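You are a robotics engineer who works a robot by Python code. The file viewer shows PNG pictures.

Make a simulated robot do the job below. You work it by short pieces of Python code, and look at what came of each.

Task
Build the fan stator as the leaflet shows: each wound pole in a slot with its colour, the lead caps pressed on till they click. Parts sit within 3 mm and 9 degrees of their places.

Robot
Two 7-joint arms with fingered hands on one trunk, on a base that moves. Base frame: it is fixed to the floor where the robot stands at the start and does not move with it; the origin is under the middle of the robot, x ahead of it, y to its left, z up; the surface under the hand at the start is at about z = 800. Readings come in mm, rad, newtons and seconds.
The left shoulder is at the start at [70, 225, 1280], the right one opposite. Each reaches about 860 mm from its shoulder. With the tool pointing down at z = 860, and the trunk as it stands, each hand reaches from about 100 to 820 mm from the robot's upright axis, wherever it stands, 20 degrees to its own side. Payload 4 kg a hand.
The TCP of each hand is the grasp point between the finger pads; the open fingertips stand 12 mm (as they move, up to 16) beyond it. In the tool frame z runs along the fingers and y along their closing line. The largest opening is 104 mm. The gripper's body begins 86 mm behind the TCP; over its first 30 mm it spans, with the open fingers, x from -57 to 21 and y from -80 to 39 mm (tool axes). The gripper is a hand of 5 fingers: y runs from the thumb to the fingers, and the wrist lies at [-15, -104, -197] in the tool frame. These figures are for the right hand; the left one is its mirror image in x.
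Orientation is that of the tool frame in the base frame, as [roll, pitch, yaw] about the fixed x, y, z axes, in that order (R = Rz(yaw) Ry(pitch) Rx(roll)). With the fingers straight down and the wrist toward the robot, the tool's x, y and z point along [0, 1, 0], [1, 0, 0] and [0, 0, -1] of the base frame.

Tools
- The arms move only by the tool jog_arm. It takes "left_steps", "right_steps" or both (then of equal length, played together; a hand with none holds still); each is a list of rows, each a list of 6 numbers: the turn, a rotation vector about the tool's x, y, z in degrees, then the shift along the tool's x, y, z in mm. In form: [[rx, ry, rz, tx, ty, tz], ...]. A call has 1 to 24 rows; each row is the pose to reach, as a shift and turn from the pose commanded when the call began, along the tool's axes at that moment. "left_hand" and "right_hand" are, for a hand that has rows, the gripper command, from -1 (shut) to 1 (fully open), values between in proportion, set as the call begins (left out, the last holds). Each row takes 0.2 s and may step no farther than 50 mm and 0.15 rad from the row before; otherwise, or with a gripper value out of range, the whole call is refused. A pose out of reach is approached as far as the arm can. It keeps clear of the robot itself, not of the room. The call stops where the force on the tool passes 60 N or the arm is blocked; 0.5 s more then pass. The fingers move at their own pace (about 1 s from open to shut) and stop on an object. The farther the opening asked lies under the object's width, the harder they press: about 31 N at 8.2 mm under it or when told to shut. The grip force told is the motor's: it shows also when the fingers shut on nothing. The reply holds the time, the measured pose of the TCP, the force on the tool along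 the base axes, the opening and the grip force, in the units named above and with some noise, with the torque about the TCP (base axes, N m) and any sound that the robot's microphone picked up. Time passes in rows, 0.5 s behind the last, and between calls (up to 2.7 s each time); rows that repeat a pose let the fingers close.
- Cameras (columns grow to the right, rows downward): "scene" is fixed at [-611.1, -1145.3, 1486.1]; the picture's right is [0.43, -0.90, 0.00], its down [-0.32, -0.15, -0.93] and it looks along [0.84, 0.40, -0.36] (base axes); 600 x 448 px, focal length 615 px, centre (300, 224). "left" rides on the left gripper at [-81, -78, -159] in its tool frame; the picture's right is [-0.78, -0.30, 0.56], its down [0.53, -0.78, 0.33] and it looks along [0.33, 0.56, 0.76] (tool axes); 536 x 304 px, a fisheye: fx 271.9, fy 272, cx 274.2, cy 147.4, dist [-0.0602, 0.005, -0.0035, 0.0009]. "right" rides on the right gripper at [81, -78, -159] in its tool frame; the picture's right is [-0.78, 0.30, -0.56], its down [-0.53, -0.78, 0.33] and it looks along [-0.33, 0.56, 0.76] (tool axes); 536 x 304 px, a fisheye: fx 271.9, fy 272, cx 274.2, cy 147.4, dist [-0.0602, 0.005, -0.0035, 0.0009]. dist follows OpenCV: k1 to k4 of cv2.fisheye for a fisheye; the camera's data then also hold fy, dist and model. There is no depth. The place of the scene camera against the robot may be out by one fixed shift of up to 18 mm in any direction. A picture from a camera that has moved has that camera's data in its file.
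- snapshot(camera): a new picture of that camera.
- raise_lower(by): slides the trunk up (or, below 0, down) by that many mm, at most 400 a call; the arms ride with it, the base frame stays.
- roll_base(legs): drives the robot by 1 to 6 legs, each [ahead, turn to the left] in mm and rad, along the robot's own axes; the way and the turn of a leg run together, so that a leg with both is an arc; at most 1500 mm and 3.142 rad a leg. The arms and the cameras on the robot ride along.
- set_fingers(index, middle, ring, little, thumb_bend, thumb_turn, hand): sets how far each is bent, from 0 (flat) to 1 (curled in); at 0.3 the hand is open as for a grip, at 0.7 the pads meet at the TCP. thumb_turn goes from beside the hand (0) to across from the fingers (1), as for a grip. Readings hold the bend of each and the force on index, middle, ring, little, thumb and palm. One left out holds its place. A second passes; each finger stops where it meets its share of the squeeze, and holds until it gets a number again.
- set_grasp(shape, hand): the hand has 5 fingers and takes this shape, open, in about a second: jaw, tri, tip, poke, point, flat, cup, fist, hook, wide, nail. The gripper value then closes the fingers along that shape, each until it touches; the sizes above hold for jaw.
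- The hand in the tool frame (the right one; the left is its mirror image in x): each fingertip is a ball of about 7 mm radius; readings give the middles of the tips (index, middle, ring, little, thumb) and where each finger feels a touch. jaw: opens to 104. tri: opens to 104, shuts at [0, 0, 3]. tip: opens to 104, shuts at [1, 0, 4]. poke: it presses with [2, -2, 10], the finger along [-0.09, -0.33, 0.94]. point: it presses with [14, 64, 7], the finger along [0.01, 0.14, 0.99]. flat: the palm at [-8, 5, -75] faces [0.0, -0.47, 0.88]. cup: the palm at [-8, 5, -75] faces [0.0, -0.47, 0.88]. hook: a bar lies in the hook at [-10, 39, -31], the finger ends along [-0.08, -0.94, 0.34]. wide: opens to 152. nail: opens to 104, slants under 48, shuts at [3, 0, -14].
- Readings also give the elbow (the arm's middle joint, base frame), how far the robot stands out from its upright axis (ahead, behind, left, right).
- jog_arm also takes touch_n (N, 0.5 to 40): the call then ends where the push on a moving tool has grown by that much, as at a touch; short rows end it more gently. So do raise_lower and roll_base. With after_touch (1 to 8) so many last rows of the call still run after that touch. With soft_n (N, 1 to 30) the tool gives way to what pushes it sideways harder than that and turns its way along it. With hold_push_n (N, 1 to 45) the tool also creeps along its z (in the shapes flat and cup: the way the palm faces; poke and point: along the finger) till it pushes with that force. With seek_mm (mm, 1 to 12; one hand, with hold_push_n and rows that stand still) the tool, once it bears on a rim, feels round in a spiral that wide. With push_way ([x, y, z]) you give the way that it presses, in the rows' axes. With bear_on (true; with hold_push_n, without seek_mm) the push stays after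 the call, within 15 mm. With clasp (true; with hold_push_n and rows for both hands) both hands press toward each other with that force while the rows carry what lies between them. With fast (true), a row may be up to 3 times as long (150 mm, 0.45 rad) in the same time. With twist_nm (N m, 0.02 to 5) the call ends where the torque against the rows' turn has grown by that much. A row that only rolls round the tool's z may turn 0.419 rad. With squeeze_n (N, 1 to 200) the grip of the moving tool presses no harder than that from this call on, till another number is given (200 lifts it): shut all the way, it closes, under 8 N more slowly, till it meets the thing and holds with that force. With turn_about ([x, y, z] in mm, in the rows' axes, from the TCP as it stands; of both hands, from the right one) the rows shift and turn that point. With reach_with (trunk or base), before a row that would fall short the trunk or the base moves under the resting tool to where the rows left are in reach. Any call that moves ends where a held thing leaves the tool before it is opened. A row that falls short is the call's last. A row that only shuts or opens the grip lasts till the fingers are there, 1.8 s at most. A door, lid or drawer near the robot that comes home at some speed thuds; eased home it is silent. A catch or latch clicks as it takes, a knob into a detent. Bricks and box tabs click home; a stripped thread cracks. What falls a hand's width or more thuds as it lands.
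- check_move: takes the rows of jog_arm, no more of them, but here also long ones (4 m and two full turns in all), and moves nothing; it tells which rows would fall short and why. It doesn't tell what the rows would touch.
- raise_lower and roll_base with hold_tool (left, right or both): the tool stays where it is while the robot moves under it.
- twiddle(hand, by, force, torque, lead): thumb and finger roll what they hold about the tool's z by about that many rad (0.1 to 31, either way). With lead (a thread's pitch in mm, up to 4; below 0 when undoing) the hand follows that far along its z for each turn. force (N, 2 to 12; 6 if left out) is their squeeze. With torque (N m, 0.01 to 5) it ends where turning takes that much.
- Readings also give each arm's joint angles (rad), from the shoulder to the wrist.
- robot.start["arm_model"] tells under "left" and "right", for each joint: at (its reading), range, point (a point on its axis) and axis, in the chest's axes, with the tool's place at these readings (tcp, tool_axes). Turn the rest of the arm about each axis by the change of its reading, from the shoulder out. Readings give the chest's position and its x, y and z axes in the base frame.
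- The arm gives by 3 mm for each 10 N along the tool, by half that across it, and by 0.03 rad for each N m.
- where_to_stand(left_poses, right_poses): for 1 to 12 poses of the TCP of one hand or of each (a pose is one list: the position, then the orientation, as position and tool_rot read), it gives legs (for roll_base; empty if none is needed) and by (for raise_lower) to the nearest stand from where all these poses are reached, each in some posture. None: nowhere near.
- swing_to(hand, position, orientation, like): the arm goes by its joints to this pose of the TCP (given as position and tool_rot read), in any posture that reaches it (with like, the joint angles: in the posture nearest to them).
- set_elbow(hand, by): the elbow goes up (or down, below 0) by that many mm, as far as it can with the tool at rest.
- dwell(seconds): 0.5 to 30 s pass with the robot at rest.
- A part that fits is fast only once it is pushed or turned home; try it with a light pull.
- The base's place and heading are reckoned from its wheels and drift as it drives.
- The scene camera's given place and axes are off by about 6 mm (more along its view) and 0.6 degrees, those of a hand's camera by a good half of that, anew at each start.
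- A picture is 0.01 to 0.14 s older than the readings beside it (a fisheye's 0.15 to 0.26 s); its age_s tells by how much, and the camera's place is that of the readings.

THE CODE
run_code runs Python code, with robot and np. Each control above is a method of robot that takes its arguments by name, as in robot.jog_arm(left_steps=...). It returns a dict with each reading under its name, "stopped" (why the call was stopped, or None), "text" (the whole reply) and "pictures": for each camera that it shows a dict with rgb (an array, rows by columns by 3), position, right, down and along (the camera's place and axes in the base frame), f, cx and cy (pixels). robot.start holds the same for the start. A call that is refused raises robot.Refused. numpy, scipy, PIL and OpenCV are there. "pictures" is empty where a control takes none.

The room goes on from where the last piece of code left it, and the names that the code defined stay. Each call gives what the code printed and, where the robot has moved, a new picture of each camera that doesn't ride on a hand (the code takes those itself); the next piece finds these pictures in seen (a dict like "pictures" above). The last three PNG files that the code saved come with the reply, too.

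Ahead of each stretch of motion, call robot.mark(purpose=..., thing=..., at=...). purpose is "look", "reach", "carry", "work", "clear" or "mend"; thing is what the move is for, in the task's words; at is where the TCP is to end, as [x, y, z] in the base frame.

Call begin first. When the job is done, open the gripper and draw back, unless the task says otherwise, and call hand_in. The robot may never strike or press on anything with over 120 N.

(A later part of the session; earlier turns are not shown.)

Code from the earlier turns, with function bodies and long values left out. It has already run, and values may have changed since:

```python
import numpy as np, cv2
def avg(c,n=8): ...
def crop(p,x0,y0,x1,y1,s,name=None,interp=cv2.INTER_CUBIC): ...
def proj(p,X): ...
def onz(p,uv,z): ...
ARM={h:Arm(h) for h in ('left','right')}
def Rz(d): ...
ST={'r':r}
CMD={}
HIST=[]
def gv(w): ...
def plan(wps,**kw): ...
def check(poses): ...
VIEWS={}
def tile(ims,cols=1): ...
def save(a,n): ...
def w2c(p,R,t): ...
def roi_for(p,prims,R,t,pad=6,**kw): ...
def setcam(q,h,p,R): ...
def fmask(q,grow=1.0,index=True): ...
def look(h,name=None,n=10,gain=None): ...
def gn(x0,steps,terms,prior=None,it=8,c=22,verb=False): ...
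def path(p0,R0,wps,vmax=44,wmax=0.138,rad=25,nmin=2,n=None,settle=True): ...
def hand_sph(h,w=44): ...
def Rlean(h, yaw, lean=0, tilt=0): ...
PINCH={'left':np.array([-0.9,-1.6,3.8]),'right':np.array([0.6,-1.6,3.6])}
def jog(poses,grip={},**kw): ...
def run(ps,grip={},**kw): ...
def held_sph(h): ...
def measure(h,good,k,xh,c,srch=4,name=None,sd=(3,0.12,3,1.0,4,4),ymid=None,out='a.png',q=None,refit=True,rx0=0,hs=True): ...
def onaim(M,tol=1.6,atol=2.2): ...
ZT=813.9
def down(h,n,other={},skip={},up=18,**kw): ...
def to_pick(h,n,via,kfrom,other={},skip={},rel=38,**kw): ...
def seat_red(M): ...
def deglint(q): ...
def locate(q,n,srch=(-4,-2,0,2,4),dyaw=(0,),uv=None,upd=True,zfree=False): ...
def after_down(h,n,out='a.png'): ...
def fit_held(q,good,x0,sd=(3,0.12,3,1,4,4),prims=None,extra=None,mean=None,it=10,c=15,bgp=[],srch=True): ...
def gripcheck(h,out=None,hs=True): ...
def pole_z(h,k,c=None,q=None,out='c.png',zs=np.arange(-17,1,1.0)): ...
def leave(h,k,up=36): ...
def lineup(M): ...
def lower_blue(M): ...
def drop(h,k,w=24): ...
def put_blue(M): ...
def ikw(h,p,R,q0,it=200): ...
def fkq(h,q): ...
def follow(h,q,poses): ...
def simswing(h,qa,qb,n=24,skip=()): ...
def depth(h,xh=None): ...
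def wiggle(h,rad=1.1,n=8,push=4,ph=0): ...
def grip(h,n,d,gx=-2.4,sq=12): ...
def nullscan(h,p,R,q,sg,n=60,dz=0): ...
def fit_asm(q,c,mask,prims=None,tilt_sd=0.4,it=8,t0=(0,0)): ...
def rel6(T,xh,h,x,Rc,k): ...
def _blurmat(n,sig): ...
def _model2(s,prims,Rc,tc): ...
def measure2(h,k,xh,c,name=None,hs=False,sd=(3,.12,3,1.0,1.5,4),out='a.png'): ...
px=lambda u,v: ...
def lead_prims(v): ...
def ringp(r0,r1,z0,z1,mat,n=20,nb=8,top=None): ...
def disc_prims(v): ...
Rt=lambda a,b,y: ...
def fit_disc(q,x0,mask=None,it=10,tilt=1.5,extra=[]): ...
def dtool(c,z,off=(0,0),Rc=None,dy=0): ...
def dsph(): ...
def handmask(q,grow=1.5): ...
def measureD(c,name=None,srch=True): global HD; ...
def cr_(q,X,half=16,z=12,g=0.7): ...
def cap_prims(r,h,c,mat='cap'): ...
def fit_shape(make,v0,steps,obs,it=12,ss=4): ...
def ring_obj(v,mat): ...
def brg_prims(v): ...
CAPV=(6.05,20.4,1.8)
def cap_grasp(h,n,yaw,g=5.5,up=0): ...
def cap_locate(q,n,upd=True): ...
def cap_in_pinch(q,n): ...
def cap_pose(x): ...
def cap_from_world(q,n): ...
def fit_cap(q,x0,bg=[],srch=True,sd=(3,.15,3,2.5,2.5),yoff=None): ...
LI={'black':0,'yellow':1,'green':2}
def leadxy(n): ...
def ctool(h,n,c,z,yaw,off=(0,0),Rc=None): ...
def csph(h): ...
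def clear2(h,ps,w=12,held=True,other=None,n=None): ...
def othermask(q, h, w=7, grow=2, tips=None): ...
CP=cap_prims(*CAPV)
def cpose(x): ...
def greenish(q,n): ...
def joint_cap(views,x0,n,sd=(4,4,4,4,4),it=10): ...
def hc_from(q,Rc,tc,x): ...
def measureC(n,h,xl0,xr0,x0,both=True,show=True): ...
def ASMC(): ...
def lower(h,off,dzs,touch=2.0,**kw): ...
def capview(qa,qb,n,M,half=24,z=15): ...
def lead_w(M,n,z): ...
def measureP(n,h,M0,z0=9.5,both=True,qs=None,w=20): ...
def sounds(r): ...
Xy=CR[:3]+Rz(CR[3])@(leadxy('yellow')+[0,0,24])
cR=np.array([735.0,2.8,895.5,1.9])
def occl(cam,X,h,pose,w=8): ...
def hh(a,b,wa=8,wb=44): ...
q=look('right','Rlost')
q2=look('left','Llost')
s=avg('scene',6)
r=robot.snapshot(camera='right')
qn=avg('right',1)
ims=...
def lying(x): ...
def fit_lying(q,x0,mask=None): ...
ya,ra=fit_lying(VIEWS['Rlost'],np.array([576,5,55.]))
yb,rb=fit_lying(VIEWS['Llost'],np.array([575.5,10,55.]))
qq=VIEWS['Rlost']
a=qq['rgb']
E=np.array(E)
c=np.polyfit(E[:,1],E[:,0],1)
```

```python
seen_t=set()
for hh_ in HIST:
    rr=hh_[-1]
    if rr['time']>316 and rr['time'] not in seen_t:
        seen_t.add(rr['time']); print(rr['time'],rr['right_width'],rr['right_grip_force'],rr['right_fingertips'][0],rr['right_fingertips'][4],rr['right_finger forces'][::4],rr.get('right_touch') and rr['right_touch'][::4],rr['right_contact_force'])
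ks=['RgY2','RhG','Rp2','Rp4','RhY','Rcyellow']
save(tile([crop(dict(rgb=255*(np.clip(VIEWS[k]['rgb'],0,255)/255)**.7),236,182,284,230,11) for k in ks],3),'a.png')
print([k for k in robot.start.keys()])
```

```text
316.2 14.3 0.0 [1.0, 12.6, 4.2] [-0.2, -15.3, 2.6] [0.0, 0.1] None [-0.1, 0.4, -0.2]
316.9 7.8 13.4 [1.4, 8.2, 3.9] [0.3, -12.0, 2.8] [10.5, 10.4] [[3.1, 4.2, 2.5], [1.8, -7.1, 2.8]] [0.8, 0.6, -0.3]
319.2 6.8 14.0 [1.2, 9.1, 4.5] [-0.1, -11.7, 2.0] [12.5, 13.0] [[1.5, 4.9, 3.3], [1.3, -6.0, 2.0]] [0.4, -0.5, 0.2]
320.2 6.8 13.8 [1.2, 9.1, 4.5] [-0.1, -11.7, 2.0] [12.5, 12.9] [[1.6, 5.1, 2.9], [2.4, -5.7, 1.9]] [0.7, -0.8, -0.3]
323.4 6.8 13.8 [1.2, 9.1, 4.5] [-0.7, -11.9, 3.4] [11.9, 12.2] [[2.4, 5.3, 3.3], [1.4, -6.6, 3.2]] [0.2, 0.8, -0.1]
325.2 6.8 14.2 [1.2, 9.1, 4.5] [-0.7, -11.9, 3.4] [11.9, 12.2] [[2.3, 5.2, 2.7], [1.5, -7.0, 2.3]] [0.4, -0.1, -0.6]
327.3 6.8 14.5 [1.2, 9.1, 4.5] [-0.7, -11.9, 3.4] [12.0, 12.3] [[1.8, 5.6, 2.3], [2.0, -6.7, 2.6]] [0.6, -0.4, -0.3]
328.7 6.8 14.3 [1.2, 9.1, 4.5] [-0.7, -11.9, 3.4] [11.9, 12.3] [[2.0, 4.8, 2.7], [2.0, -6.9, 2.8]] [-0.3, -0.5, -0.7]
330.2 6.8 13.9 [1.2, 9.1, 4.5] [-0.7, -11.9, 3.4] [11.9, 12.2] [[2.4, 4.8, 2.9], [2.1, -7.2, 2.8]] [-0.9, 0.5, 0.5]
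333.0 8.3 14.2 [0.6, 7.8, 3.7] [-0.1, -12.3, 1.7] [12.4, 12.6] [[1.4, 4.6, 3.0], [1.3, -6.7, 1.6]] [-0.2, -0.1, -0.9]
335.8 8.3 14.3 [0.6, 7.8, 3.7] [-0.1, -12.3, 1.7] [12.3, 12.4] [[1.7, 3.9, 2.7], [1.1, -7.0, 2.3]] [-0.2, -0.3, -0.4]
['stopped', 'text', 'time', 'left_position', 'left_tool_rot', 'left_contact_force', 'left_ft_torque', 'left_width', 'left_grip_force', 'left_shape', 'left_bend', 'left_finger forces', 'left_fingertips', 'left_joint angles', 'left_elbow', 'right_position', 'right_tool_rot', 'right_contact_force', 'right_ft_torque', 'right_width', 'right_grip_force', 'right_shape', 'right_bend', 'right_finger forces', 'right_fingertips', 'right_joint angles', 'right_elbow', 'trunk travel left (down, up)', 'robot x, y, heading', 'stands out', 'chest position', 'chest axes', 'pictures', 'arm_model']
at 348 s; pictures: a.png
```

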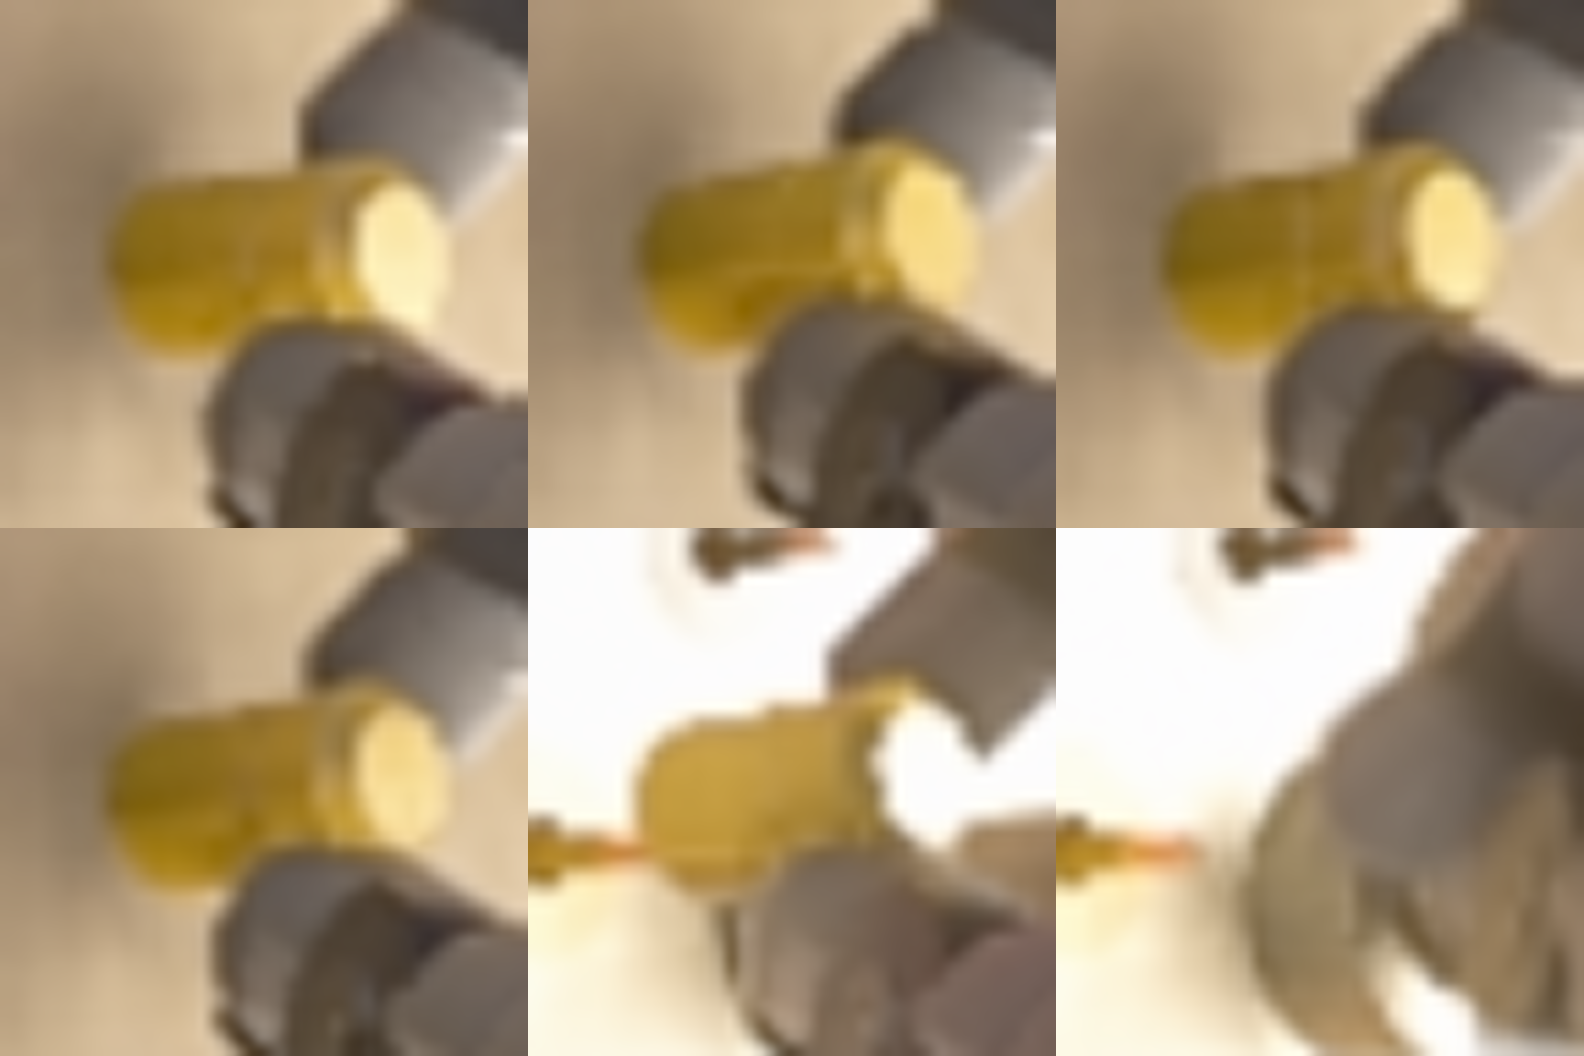

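```python
r=robot.dwell(seconds=0.5); ST['r']=r; print(r['text'])
print(HIST[-1][-1]['text'][:1500])
```

```text
time: 350.1
left_position: [823.5, 171.1, 917.5]
left_tool_rot: [-3.134, 0.179, 0.698]
left_contact_force: [-0.6, 0.5, -0.3]
left_mean force: [-0.16, -0.07, -0.4]
left_ft_torque: [0.01, 0.0, 0.0]
left_width: 0.1
left_grip_force: 24.6
left_shape: tip
left_bend: [0.73, 0.93, 0.95, 0.96, 0.7, 1.0]
left_finger forces: [0.1, 0.0, 0.0, 0.0, 0.1, 0.2]
left_fingertips: [[-2.6, -6.3, 1.0], [8.6, -2.9, -47.5], [26.0, -7.0, -54.4], [35.8, -8.1, -62.4], [7.0, 2.5, 0.2]]
left_joint angles: [1.689, 1.0, -1.915, 1.822, 1.686, -0.661, 0.115]
left_elbow: [614.8, 527.0, 1187.0]
right_position: [708.7, 11.5, 940.5]
right_tool_rot: [3.127, 0.266, 2.598]
right_contact_force: [0.4, 0.3, 0.0]
right_mean force: [0.04, 0.01, 0.12]
right_ft_torque: [-0.04, 0.01, -0.02]
right_width: 0.0
right_grip_force: 13.2
right_shape: tip
right_bend: [0.72, 0.93, 0.95, 0.96, 0.7, 1.0]
right_finger forces: [0.1, 0.0, 0.0, 0.0, 0.1, 0.0]
right_fingertips: [[3.0, -1.0, 1.6], [-8.5, -4.1, -46.4], [-25.1, -7.3, -56.3], [-36.4, -8.6, -62.4], [-7.1, -1.2, 1.2]]
right_joint angles: [1.73, 0.548, -1.873, 2.147, 0.972, -0.829, 0.574]
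right_elbow: [550.6, -350.0, 1212.1]
trunk travel left (down, up): [-667.0, 273.0]
robot x, y, heading: [264.9, 86.7, -0.189]
stands out: [600.0, 270.0, 568.0, 451.0]
chest position: [266.0, 89.0, 1170.9]
chest axes: [[0.9827, -0.1853, -0.0002], [0.1853, 0.9827, -0.0001], [0.0002, 0.0001, 1.0]]
time: 335.8
left_position: [823.5, 171.0, 917.6]
left_tool_rot: [-3.134, 0.179, 0.698]
left_contact_force: [0.2, -1.3, 0.1]
left_ft_torque: [0.0, 0.03, 0.02]
left_width: 0.1
left_grip_force: 25.5
left_shape: tip
left_bend: [0.7, 0.93, 0.95, 0.97, 0.7, 1.0]
left_finger forces: [0.0, 0.0, 0.0, 0.1, 0.1, 0.1]
left_fingertips: [[-2.2, 2.0, 3.8], [7.9, -3.4, -46.7], [24.6, -7.4, -56.1], [35.8, -8.1, -62.4], [2.1, -7.3, 4.8]]
left_joint angles: [1.689, 1.0, -1.915, 1.822, 1.686, -0.661, 0.115]
left_elbow: [615.2, 521.9, 1188.4]
right_position: [708.8, 11.4, 940.4]
right_tool_rot: [3.127, 0.265, 2.598]
right_contact_force: [-0.2, -0.3, -0.4]
right_ft_torque: [0.01, 0.01, 0.0]
right_width: 8.3
right_grip_force: 14.3
right_shape: tip
right_bend: [0.69, 1.0, 1.0, 1.0, 0.65, 1.0]
right_finger forces: [12.3, 0.1, 0.1, 0.1, 12.4, 0.0]
right_fingertips: [[0.6, 7.8, 3.7], [-8.8, -2.7, -58.4], [-24.4, -4.5, -65.6], [-36.6, -6.6, -71.1], [-0.1, -12.3, 1.7]]
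right_touch: [[1.7, 3.9, 2.7], -, -, -, [1.1, -7.0, 2.3]]
right_joint angles: [1.73, 0.546, -1.873, 2.147, 0.972, -0.829, 0.574]
right_elbow: [550.6, -350.0, 1212.1]
left joints allow a turn about the tool's z of: [2.793, -2.967]
right joints allow a turn about the tool's z of: [2.269, -3.491]
trunk travel left (down, up): [-667.0, 273.0]
robot x, y, heading: [264.9, 86.7, -0.189]
stands out: [600.0, 270.0, 568.0, 451.0]
chest position: [266.0, 88.9, 1170.9]
chest axes: [[0.9827, -0.1853, -0.0002], [0.1853, 0.9827, 0.0001], [0.0002, -0.000
at 350 s; pictures: scene
```

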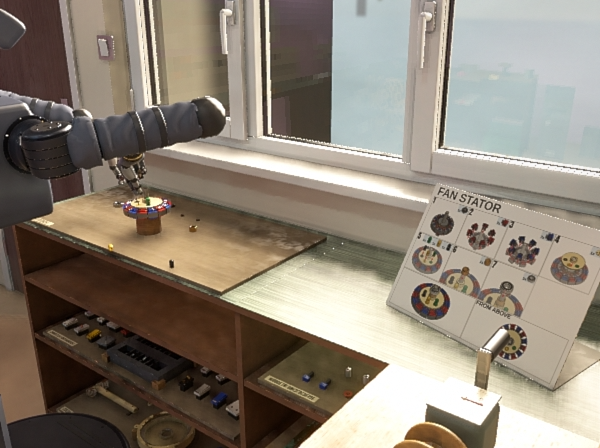

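```python
def stat_clear(h,p,R,w,n,capped,S=None):
    S=hand_sph(h,w) if S is None else S; C=(p+S[:,:3]@R.T-cR[:3])@Rz(cR[3]); obs={'shaft':((0,0),7,54),'hub':((0,0),13,21),'disc':((0,0),69,8.2)}
    for k in LI:
        if k!=n: obs[k]=(leadxy(k)[:2],6 if k in capped else 1.5,29 if k in capped else 22)
    res={}
    for k,(c,R_,z1) in obs.items():
        a=np.hypot(C[:,0]-c[0],C[:,1]-c[1])-R_; b=C[:,2]-z1; d=np.where((a>0)&(b>0),np.hypot(a,b),np.maximum(a,b))-S[:,3]; res[k]=(round(float(d.min()),1),int(d.argmin()))
    return res
def leadw(n,z,c=None): c=cR if c is None else c; return c[:3]+Rz(c[3])@(leadxy(n)+[0,0,z])
for h,yaws in (('left',range(-120,1,15)),('right',range(30,121,10))):
  for ln in ((45,55) if h=='left' else (15,)):
    for yaw in yaws:
        R=Rlean(h,yaw,ln); p=leadw('yellow',10.3+(13.4 if h=='left' else 14.5))-R@PINCH[h]; a=stat_clear(h,p,R,15,'yellow',['green']); b=stat_clear(h,p,R,15,'yellow',['green','black'])
        print(h,ln,yaw,{k:v for k,v in a.items() if v[0]<9},'black capped',b['black'])
r=ST['r']; cpos=np.array(r['chest position']); cA=np.array(r['chest axes']).T; qL=np.array(r['left_joint angles']); qR=np.array(r['right_joint angles'])
print(ARM['left'].rng)
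YL=np.array([576.2,7.5,48.6]); aY=np.array([np.cos(np.radians(YL[2])),np.sin(np.radians(YL[2])),0]); GP=np.r_[YL[:2],ZT+6.5]+aY*3.2
for l1 in (-25,-35,-45):
    R=Rlean('left',YL[2]-90,l1); p=GP-R@PINCH['left']; S=hand_sph('left',20); C=p+S[:,:3]@R.T
    print(l1,'low parts',np.sort((C[:,2]-S[:,3]-ZT)[[i for i in range(24) if i not in(0,15)]])[:4].round(1),np.argsort(C[:,2]-S[:,3])[:6],stat_clear('left',p,R,20,'yellow',['green'])['disc'])
    ps=plan({'left':[(np.array([700,170,960.]),Rlean('left',-45,l1*.6)),(p+[0,0,60],R),(p,R)]}); print(check(ps)[:400])
```

```text
left 45 -120 {'hub': (8.9, 15)} black capped (1.8, 16)
left 45 -105 {'green': (5.6, 0)} black capped (6.2, 15)
left 45 -90 {'green': (2.4, 0)} black capped (8.9, 15)
left 45 -75 {'hub': (7.2, 0), 'green': (0.9, 0)} black capped (12.1, 15)
left 45 -60 {'shaft': (8.5, 0), 'hub': (3.2, 0), 'green': (-3.3, 1)} black capped (15.5, 15)
left 45 -45 {'shaft': (4.6, 0), 'hub': (-0.4, 0), 'green': (-3.6, 1)} black capped (18.7, 15)
left 45 -30 {'shaft': (1.4, 0), 'hub': (-2.7, 0), 'green': (-2.9, 1)} black capped (17.8, 0)
left 45 -15 {'shaft': (-0.4, 1), 'hub': (-3.3, 0), 'green': (2.4, 1)} black capped (13.7, 0)
left 45 0 {'shaft': (-7.3, 1), 'hub': (-3.1, 0), 'green': (8.9, 1)} black capped (9.5, 0)
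left 55 -120 {} black capped (2.6, 16)
left 55 -105 {'green': (5.7, 0)} black capped (6.3, 15)
left 55 -90 {'green': (2.5, 0)} black capped (9.1, 15)
left 55 -75 {'hub': (7.3, 0), 'green': (0.9, 0)} black capped (12.3, 15)
left 55 -60 {'shaft': (8.7, 0), 'hub': (3.3, 0), 'green': (-4.3, 1)} black capped (15.7, 15)
left 55 -45 {'shaft': (4.7, 0), 'hub': (-0.3, 0), 'green': (-5.7, 1)} black capped (18.9, 15)
left 55 -30 {'shaft': (1.5, 0), 'hub': (-2.6, 0), 'green': (-5.5, 1)} black capped (18.0, 0)
left 55 -15 {'shaft': (-0.1, 0), 'hub': (-3.3, 0), 'green': (0.5, 1)} black capped (13.9, 0)
left 55 0 {'shaft': (-6.1, 1), 'hub': (-3.0, 0), 'green': (7.3, 1)} black capped (9.7, 0)
right 15 30 {'shaft': (6.2, 0), 'hub': (1.3, 0), 'black': (7.9, 0)} black capped (1.5, 1)
right 15 40 {'shaft': (8.9, 0), 'hub': (3.7, 0), 'black': (6.4, 0)} black capped (1.5, 0)
right 15 50 {'hub': (6.4, 0), 'black': (5.8, 0)} black capped (0.9, 0)
right 15 60 {'black': (6.2, 0)} black capped (1.3, 0)
right 15 70 {'black': (7.5, 0), 'green': (8.0, 16)} black capped (2.7, 0)
right 15 80 {'green': (4.9, 16)} black capped (4.7, 0)
right 15 90 {'green': (2.1, 16)} black capped (7.2, 0)
right 15 100 {'hub': (8.4, 15), 'green': (0.1, 16)} black capped (9.9, 0)
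right 15 110 {'hub': (6.2, 15), 'green': (-1.0, 16)} black capped (12.7, 0)
right 15 120 {'hub': (4.2, 15), 'green': (-1.0, 16)} black capped (15.5, 0)
[[-1.15192  2.96706]
 [-0.40143  2.56563]
 [-2.56563  2.56563]
 [ 0.03491  2.51327]
 [-2.86234  2.86234]
 [-2.00713  2.00713]
 [-3.00197  3.00197]]
-25 low parts [ 7.4 12.4 28.2 29. ] [ 0 15 16  1  8  6] (20.8, 12)
every row is in reach
left fingertips at the last pose, as now bent (base frame): [[575.0, 11.0, 826.0], [598.0, 33.0, 866.0], [607.0, 49.0, 865.0], [614.0, 59.0, 867.0], [588.0, 13.0, 823.0]]
-35 low parts [ 6.3 11.3 20.2 20.3] [ 0 15 16  1 10  8] (17.6, 12)
every row is in reach
left fingertips at the last pose, as now bent (base frame): [[575.0, 12.0, 826.0], [603.0, 38.0, 860.0], [611.0, 54.0, 856.0], [619.0, 64.0, 856.0], [588.0, 12.0, 821.0]]
-45 low parts [5.  8.  8.3 9.7] [ 0 15 16  9 10  1] (15.9, 12)
every row is in reach
left fingertips at the last pose, as now bent (base frame): [[576.0, 12.0, 826.0], [606.0, 43.0, 852.0], [614.0, 58.0, 846.0], [622.0, 68.0, 843.0], [588.0, 12.0, 820.0]]
at 352 s; pictures: scene
```

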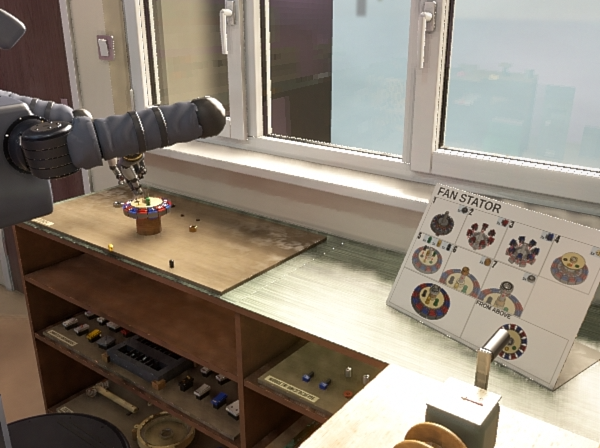

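```python
L1,L2,YP=-38,52,-98
def ypick(Y,up=0,inw=0):
    R=Rlean('left',Y[2]-90,L1); a=np.array([np.cos(np.radians(Y[2])),np.sin(np.radians(Y[2])),0]); return np.r_[Y[:2],ZT+6.6+up]+a*2.7+inw*R[:,1]-R@PINCH['left'],R
hvL=ypick(YL,22,1); gL=ypick(YL)
wl=[(np.array([740,175,935.]),Rlean('left',-47,-17)),(np.array([635,115,905.]),Rlean('left',-43,-30)),(hvL[0]+[6,18,22],hvL[1]),hvL]
Rp_=Rlean('left',YP,L2); pl_=leadw('yellow',27+12.9)-Rp_@PINCH['left']
carry=[(gL[0]+[6,-4,25],gL[1]),(np.array([610,10,890.]),Rlean('left',-55,-8)),(np.array([650,15,950.]),Rlean('left',-82,32)),(pl_+[-6,1,10],Rp_),(pl_,Rp_)]
a=path(*CMD['left'],wl); b=path(*hvL,[gL]+carry)
print(len(a),len(b),check({'left':a[::2]+[a[-1]]+b[::2]+[b[-1]]})[:300])
fin=[(pl_+[0,0,5],Rlean('left',-80,3,-6))]; print(check({'left':a[::3]+[a[-1]]+b[::2]+[b[-1]]+path(pl_,Rp_,fin)[::2]})[:200])
q_=qL.copy()
for nm,T in [('w1',wl[0]),('w2',wl[1]),('hv',hvL),('g',gL),('c1',carry[1]),('c2',carry[2]),('pl',carry[-1]),('press',fin[0])]:
    q_,e,Ps=ikw('left',*T,q_); print(nm,q_.round(2),np.round(e,1),(cpos+cA@Ps[3]).round(0))
for P in [(640,-110,935),(620,-135,915),(600,-160,900)]:
    for yaw,ln in ((59,15),(45,15),(45,0),(30,15),(75,15)):
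        R=Rlean('right',yaw,ln); p=np.array(P,float); t=dict(VIEWS['Rlost']); setcam(t,'right',p,R); c=t['position']
        print(P,yaw,ln,'cam',c.round(0),'lead',proj(t,Xy).round(0),np.linalg.norm(c-Xy).round(0),'cap',proj(t,GP).round(0),'occ',occl(c,Xy,'left',(pl_,Rp_)).round(0),'clear',hh((p,R),gL,30,20).round(0),min(hh((p,R),T,30,10) for T in b).round(0))
```

```text
10 17 every row is in reach
left fingertips at the last pose, as now bent (base frame): [[703.0, 12.0, 938.0], [672.0, 14.0, 977.0], [677.0, 17.0, 994.0], [678.0, 18.0, 1007.0], [707.0, 3.0, 946.0]]
every row is in reach
left fingertips at the last pose, as now bent (base frame): [[699.0, 12.0, 945.0], [710.0, 5.0, 994.0], [725.0, 11.0, 1002.0], [735.0, 13.0, 1010.0], [711.0, 5.0, 946.0]]
w1 [ 1.75  1.18 -1.95  2.12  1.59 -0.65  0.35] 0.1 [ 571.  563. 1189.]
w2 [ 1.59  1.15 -2.02  2.37  1.09 -0.47  1.  ] 0.0 [ 580.  558. 1166.]
hv [ 1.27  0.78 -1.96  2.28  0.34 -0.53  1.76] 0.0 [ 647.  469. 1089.]
g [ 1.2   0.77 -1.95  2.23  0.28 -0.51  1.76] 0.0 [ 642.  468. 1074.]
c1 [ 1.75  0.49 -2.09  2.34  0.67 -0.83  1.52] 0.1 [ 693.  380. 1214.]
c2 [ 2.06  0.28 -2.18  2.44  0.55 -1.03  1.18] 0.1 [ 675.  317. 1311.]
pl [ 1.97  0.31 -2.38  2.38  0.01 -1.02  1.03] 0.0 [ 686.  329. 1282.]
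press [ 2.17  0.32 -2.33  2.    1.7  -0.37  0.32] 0.0 [ 659.  335. 1339.]
(640, -110, 935) 59 15 cam [ 497. -112. 1068.] lead [296.  84.] 283.0 cap [142.  86.] occ -3.0 clear 99.0 26.0
(640, -110, 935) 45 15 cam [ 501.  -77. 1068.] lead [275.  64.] 267.0 cap [116.  97.] occ -2.0 clear 103.0 28.0
(640, -110, 935) 45 0 cam [ 528. -105. 1095.] lead [272.  71.] 274.0 cap [132. 127.] occ -5.0 clear 106.0 40.0
(640, -110, 935) 30 15 cam [ 514.  -42. 1068.] lead [249.  48.] 248.0 cap [ 91. 120.] occ -9.0 clear 96.0 26.0
(640, -110, 935) 75 15 cam [ 503. -151. 1068.] lead [315. 111.] 298.0 cap [172.  83.] occ -1.0 clear 96.0 25.0
(620, -135, 915) 59 15 cam [ 477. -137. 1048.] lead [319.  63.] 300.0 cap [169.  61.] occ 5.0 clear 109.0 49.0
(620, -135, 915) 45 15 cam [ 481. -102. 1048.] lead [297.  38.] 282.0 cap [139.  66.] occ 3.0 clear 112.0 47.0
(620, -135, 915) 45 0 cam [ 508. -130. 1075.] lead [289.  42.] 287.0 cap [147.  95.] occ -2.0 clear 115.0 60.0
(620, -135, 915) 30 15 cam [ 494.  -67. 1048.] lead [267.  14.] 259.0 cap [106.  81.] occ 4.0 clear 117.0 47.0
(620, -135, 915) 75 15 cam [ 483. -176. 1048.] lead [340.  96.] 317.0 cap [202.  67.] occ 5.0 clear 107.0 52.0
(600, -160, 900) 59 15 cam [ 457. -162. 1033.] lead [336.  47.] 322.0 cap [194.  41.] occ 8.0 clear 124.0 79.0
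(600, -160, 900) 45 15 cam [ 461. -127. 1033.] lead [312.  16.] 302.0 cap [161.  38.] occ 9.0 clear 126.0 75.0
(600, -160, 900) 45 0 cam [ 488. -155. 1060.] lead [302.  19.] 306.0 cap [163.  67.] occ 2.0 clear 132.0 86.0
(600, -160, 900) 30 15 cam [ 474.  -92. 1033.] lead [281. -12.] 277.0 cap [122.  45.] occ 8.0 clear 131.0 73.0
(600, -160, 900) 75 15 cam [ 463. -201. 1033.] lead [358.  85.] 340.0 cap [228.  55.] occ 8.0 clear 125.0 84.0
at 354 s; pictures: scene
```

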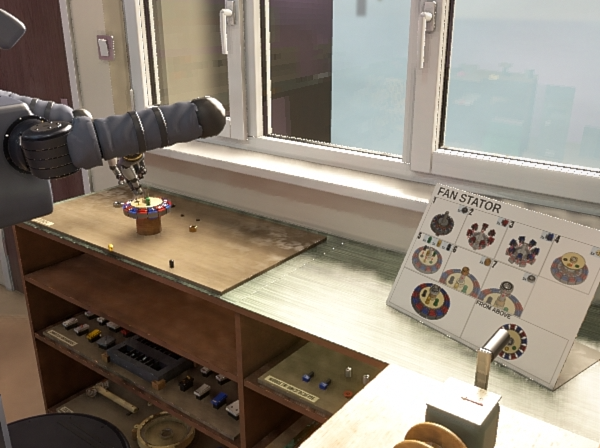

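```python
pR,RR=CMD['right']; WR=(np.array([618,-138,913.]),Rlean('right',56,15))
pr=path(pR,RR,[(pR+[-6,-4,22],RR),(np.array([660,-70,955.]),Rlean('right',58,15)),WR],n=8)
ps={'left':path(*CMD['left'],wl),'right':None}; ps['right']=pr+[pr[-1]]*(len(ps['left'])-len(pr))
c1=clear2('left',ps['left'],w=24,held=False,other=ps['right'],n=None); c2=clear2('right',ps['right'],w=30,held=False,other=ps['left'],n=None)
print(c1['other'] if 'other' in c1 else '',check(ps)[:40])
if min(v[0] for v in c1.values())>5 and min(v[0] for v in c2.values())>2:
    robot.mark(purpose='mend',thing='yellow lead cap (fallen)',at=gL[0].round(0).tolist())
    r=run(ps,{'left':gv(23),'right':gv(30)}); print(r['left_fingertips'])
    q=look('left','LyH'); q2=look('right','RyH')
    save(tile([crop(q,0,0,536,304,1.7),crop(q2,0,0,536,304,1.7)],2),'a.png'); save(tile([cr_(q,GP,40,11),cr_(q2,GP,40,11)],2),'b.png')
```

```text
left {'disc': (15.6, 9, 12)}
right {'shaft': (13.9, 1, 0), 'green': (16.9, 0, 15), 'black': (19.3, 0, 0), 'hub': (24.0, 0, 0)}
 every row is in reach
left fingertips at
L at [583.6  11.4 847. ] d [1.6 1.3 2.1] dR [ 0.03 -0.15  0.2 ] F [-0.6, -0.4, 0.4] w 21.5 g 0.1
R at [ 619.4 -136.1  914.6] d [1.4 1.9 1.6] dR [-0.23  0.14  0.  ] F [-0.3, -0.2, -0.5] w 27.9 g 0.0
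  t 358.7 stop None chest z 1171.2 
[[-1.5, 18.3, 3.8], [9.3, -2.1, -47.0], [26.0, -7.0, -54.4], [35.8, -8.1, -62.4], [0.5, -18.7, 2.8]]
at 359 s; pictures: scene, a.png, b.png
```

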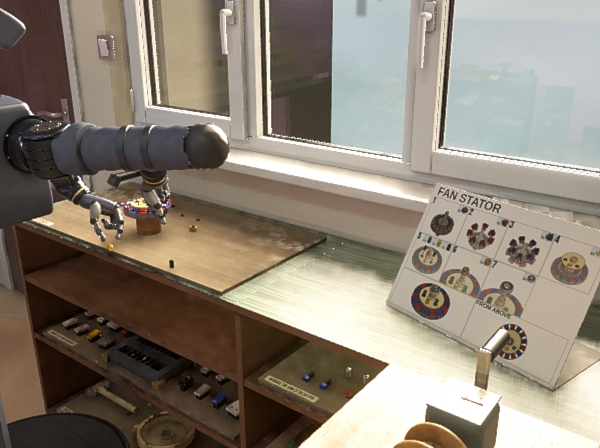

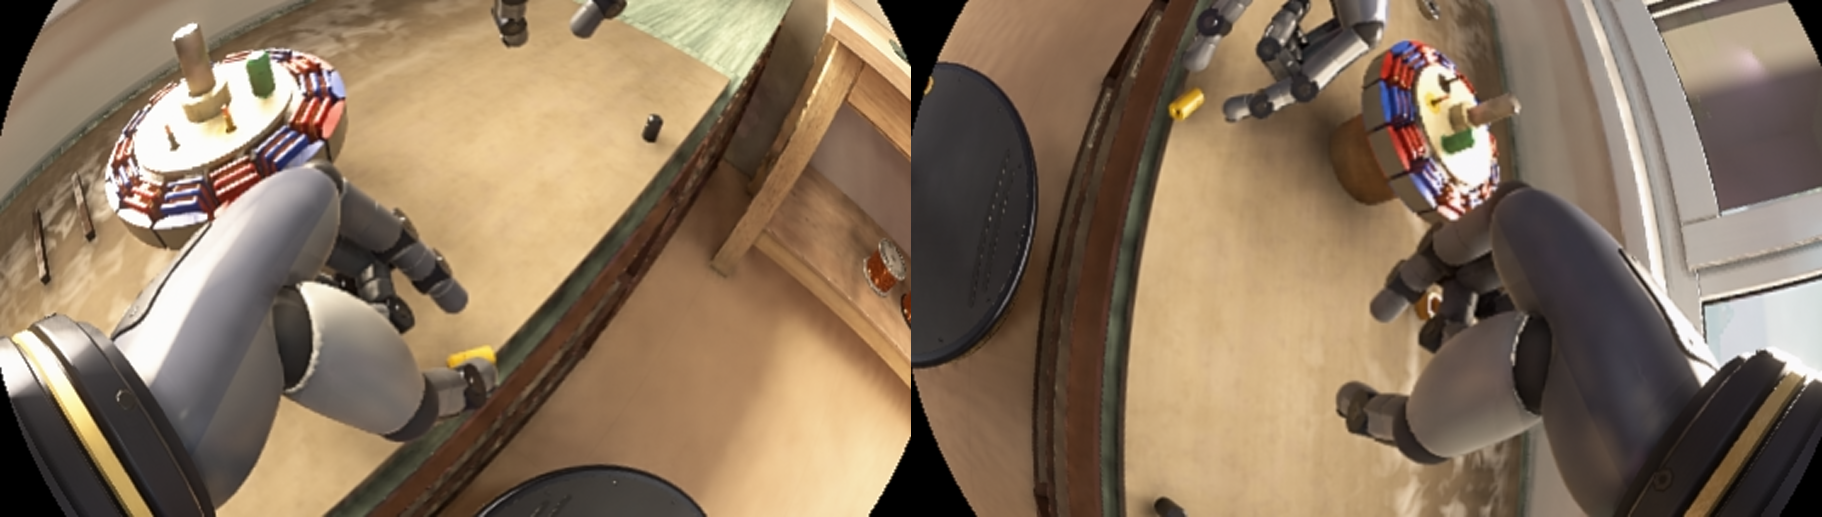

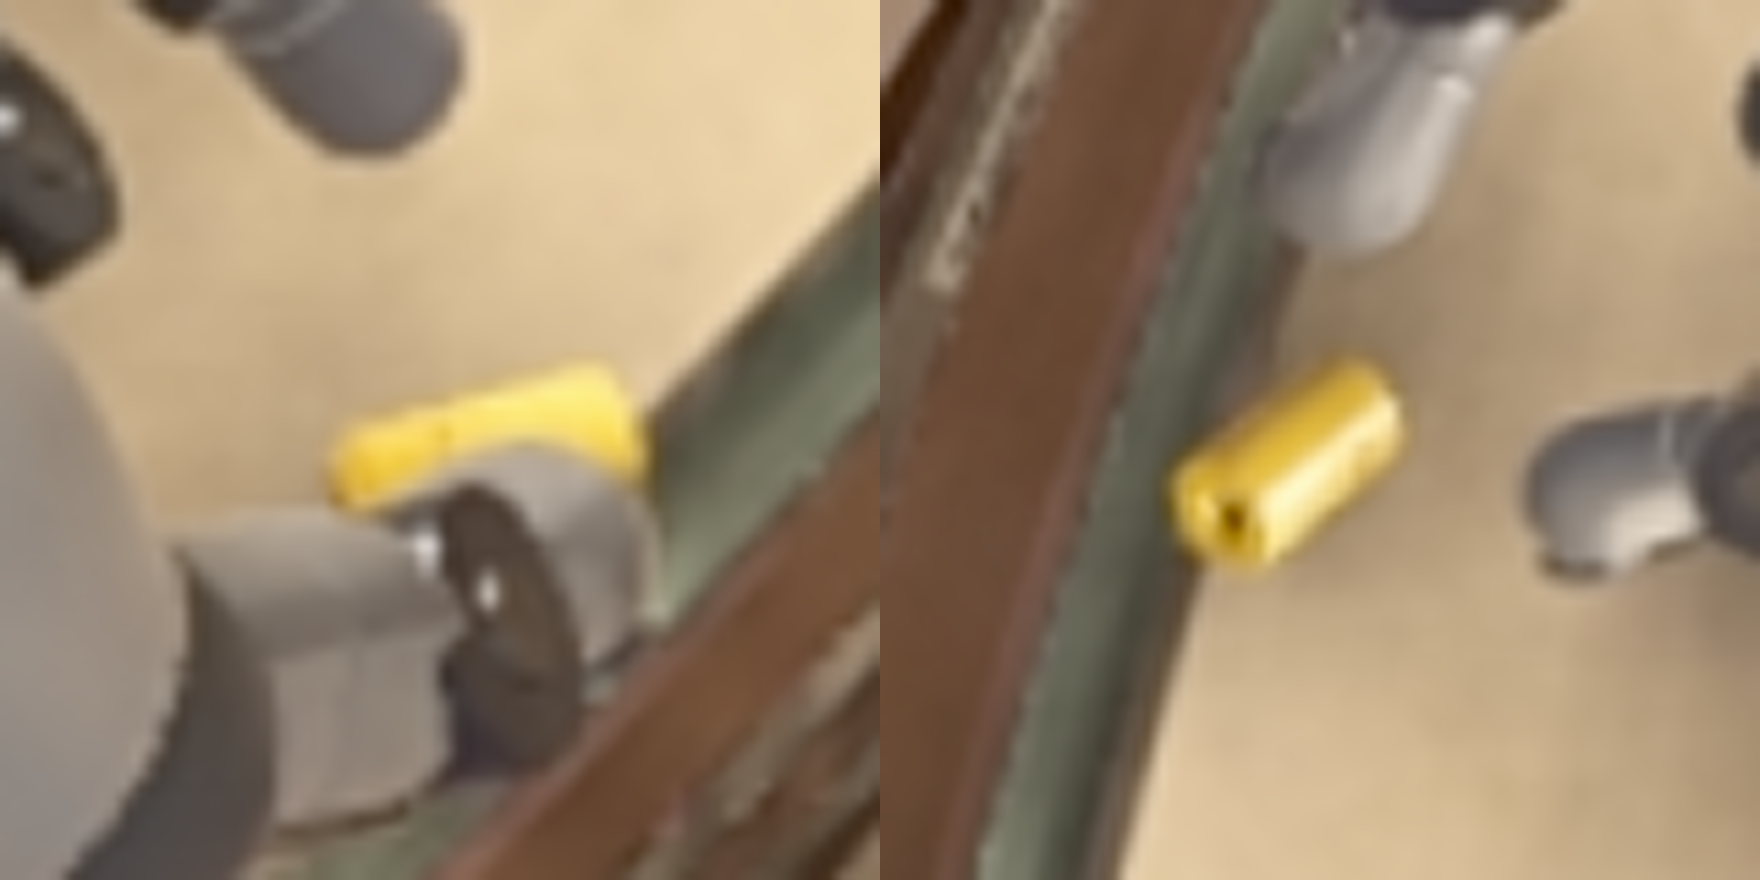

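```python
def ymeas(q,Y):
    m=np.maximum(fmask(q,0.8),greenish(q,'yellow').astype(np.uint8)); y,roi=fit_lying(q,np.array(Y,float),m); p,R=q['T']; tips=np.array(q['r']['left_fingertips'])[[0,4]]@R.T+p
    d=(tips-np.r_[y[:2],ZT])@Rz(y[2]); print('index, thumb: along cap axis from its middle, across(+ outward), height over the board',d.round(1).tolist()); return y,roi
yl,roi=ymeas(q,YL); yr,roi2=fit_lying(q2,YL.copy())
save(tile([roi.view(12),roi2.view(12)]),'a.png')
p,R=q['T']; tips=np.array(q['r']['left_fingertips'])[[0,4]]@R.T+p; print(proj(q2,tips), proj(q2,GP).round()-40)
```

```text
[576.03   9.07  50.31] 0.78
index, thumb: along cap axis from its middle, across(+ outward), height over the board [[1.3, -22.2, 29.4], [4.5, 14.8, 28.9]]
[575.69   6.98  49.09] 1.18
[[188.40942421  64.64555412]
 [166.94498105  36.27328114]] [125.  19.]
at 359 s; pictures: a.png
```

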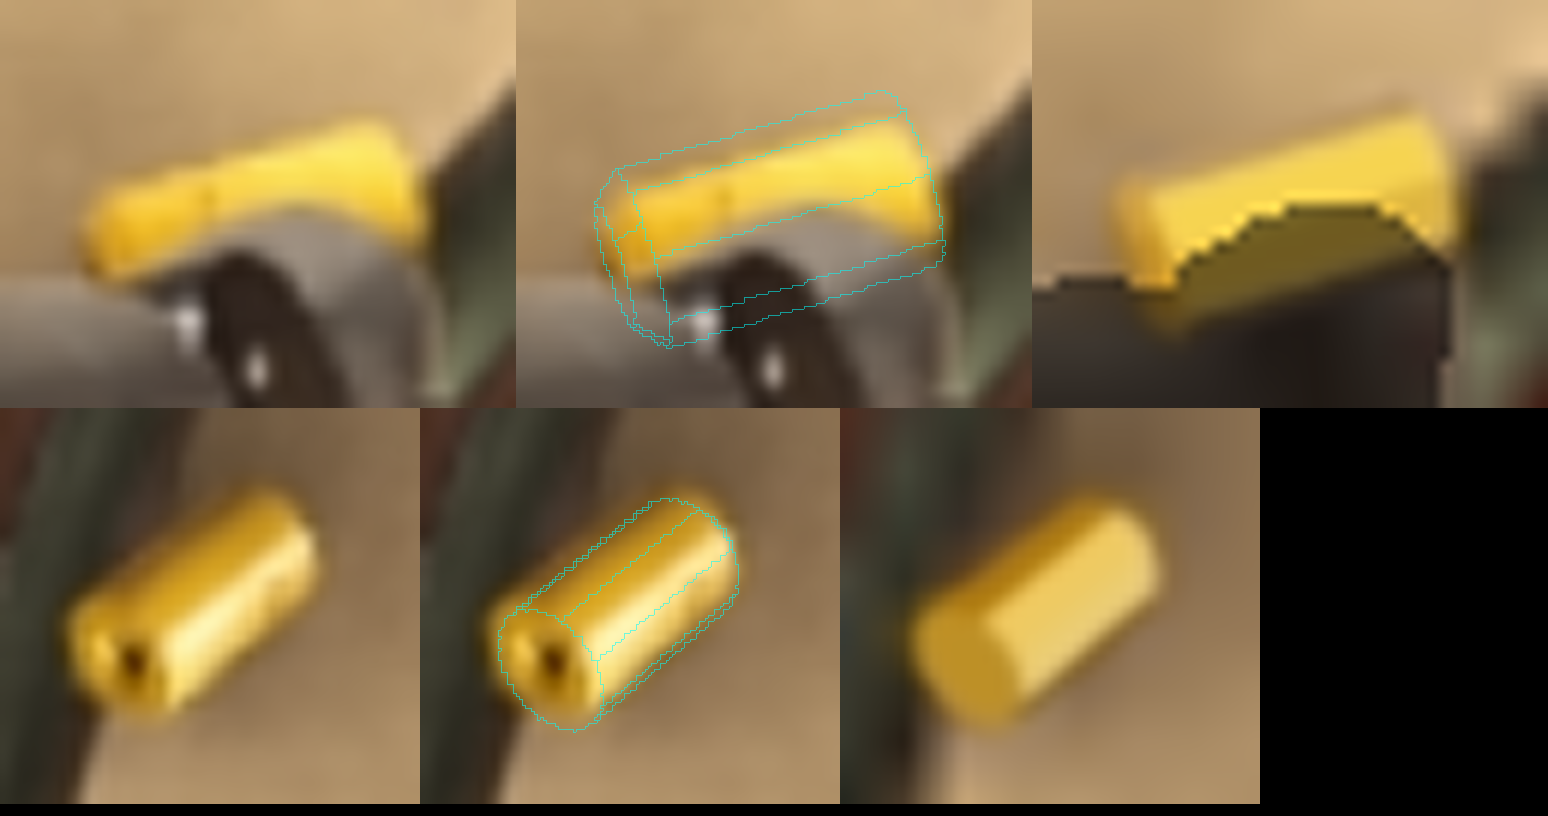

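```python
p,R=CMD['left']; ax_=np.array([np.cos(np.radians(50)),np.sin(np.radians(50)),0]); out_=np.array([-ax_[1],ax_[0],0])
R2=Rz(-1.5)@R if False else R
tgt=p+out_*3.4+[0,0,-15.5]
ps={'left':[(p+out_*2+[0,0,-3],R),(p+out_*3.4+[0,0,-9],R),(tgt+[0,0,1],R),(tgt,R)]}
r=jog(ps)
q=look('left','LyH2'); q2=look('right','RyH2')
def yfit(q,Y):
    # silhouette fit: yellow share of each pixel against the model's cover
    a=np.clip(q['rgb'],1,255); s=np.clip(((a[...,0]-a[...,2])/a[...,0]-0.42)/0.16,0,1); return s
yl,roi=ymeas(q,yl+[-0.8,0.8,0]); save(roi.view(12),'a.png'); save(tile([cr_(q,GP,36,12),cr_(q2,GP,36,12)],2),'b.png')
```

```text
L at [580.9  12.4 831.2] d [ 1.1 -0.4  1.4] dR [ 0.04 -0.08  0.1 ] F [0.2, -1.0, -0.9] w 21.5 g 0.1
  t 359.9 stop None chest z 1171.2 
[576.51  10.07  43.65] 2.02
index, thumb: along cap axis from its middle, across(+ outward), height over the board [[2.5, -19.1, 14.1], [1.3, 18.0, 13.6]]
at 360 s; pictures: scene, a.png, b.png
```

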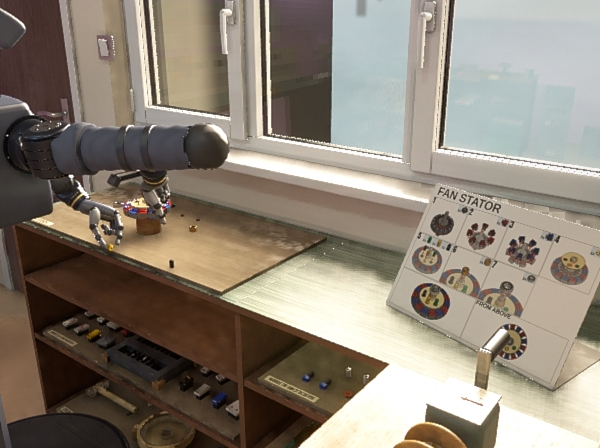

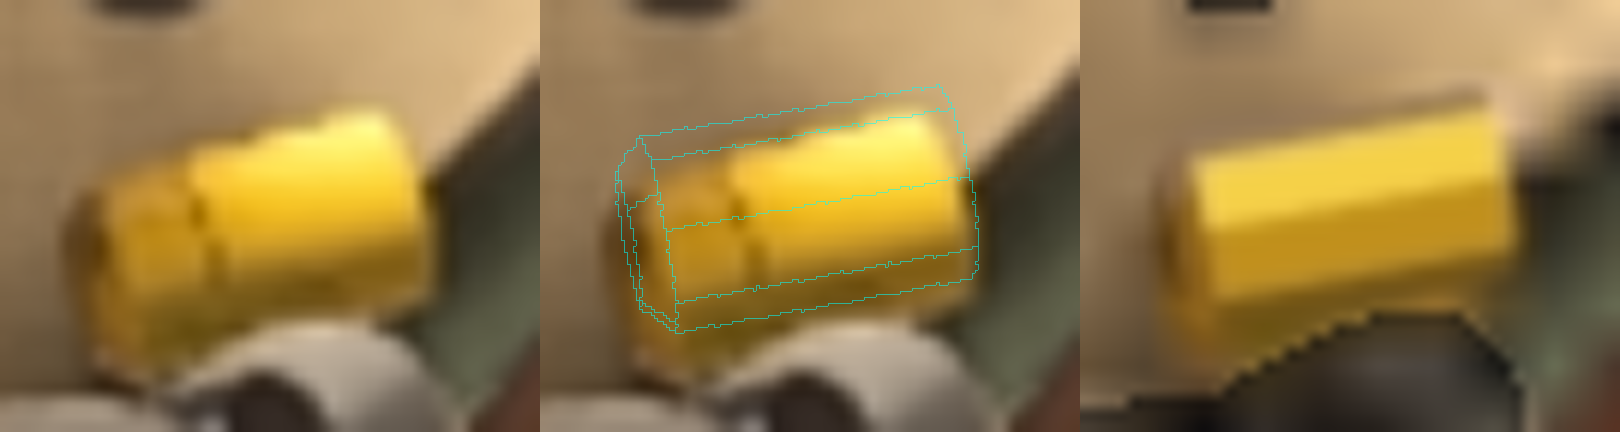

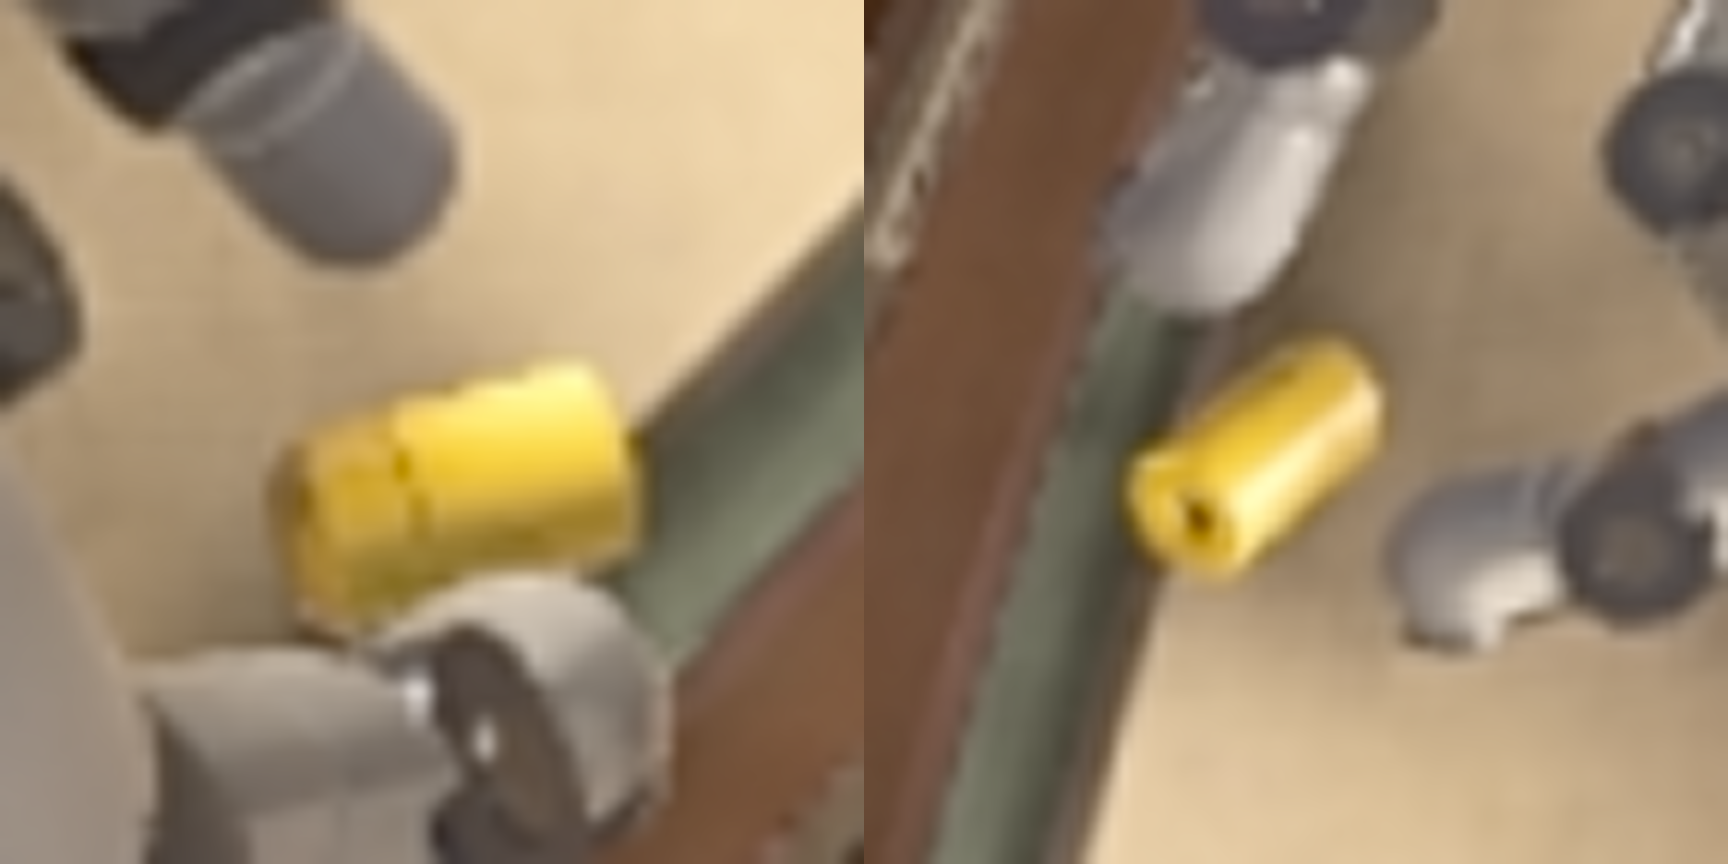

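```python
o_=ax_*0.9+out_*0.2
r=lower('left',o_[:2],[2,4,5.3,6.3,7.2,8.0,8.7,9.4,10,10.6],1.5)
q=look('left','LyH3'); q2=look('right','RyH3'); p,R=q['T']; tips=np.array(r['left_fingertips'])[[0,4]]@R.T+p; print(tips[:,2]-ZT)
save(tile([cr_(q,GP,36,12),cr_(q2,GP,36,12)],2),'b.png')
```

```text
L at [579.5  11.9 823.4] d [-1.  -1.6  4. ] dR [-0.11 -0.04 -0.08] F [0.8, -0.6, 2.6] w 22.4 g 0.0
  t 362.0 stop stopped in row 8 (left hand): the force on the tool changed by as much as was asked; the commanded pose now li chest z 1171.2 
  went [-0.5 -0.8 -6.6] [2.0, 0.0, 0.0, 0.1, 0.0, 0.0] [[4.7, 18.8, 10.6], None, None, None, None]
[5.01370259 6.91552587]
at 362 s; pictures: scene, b.png
```

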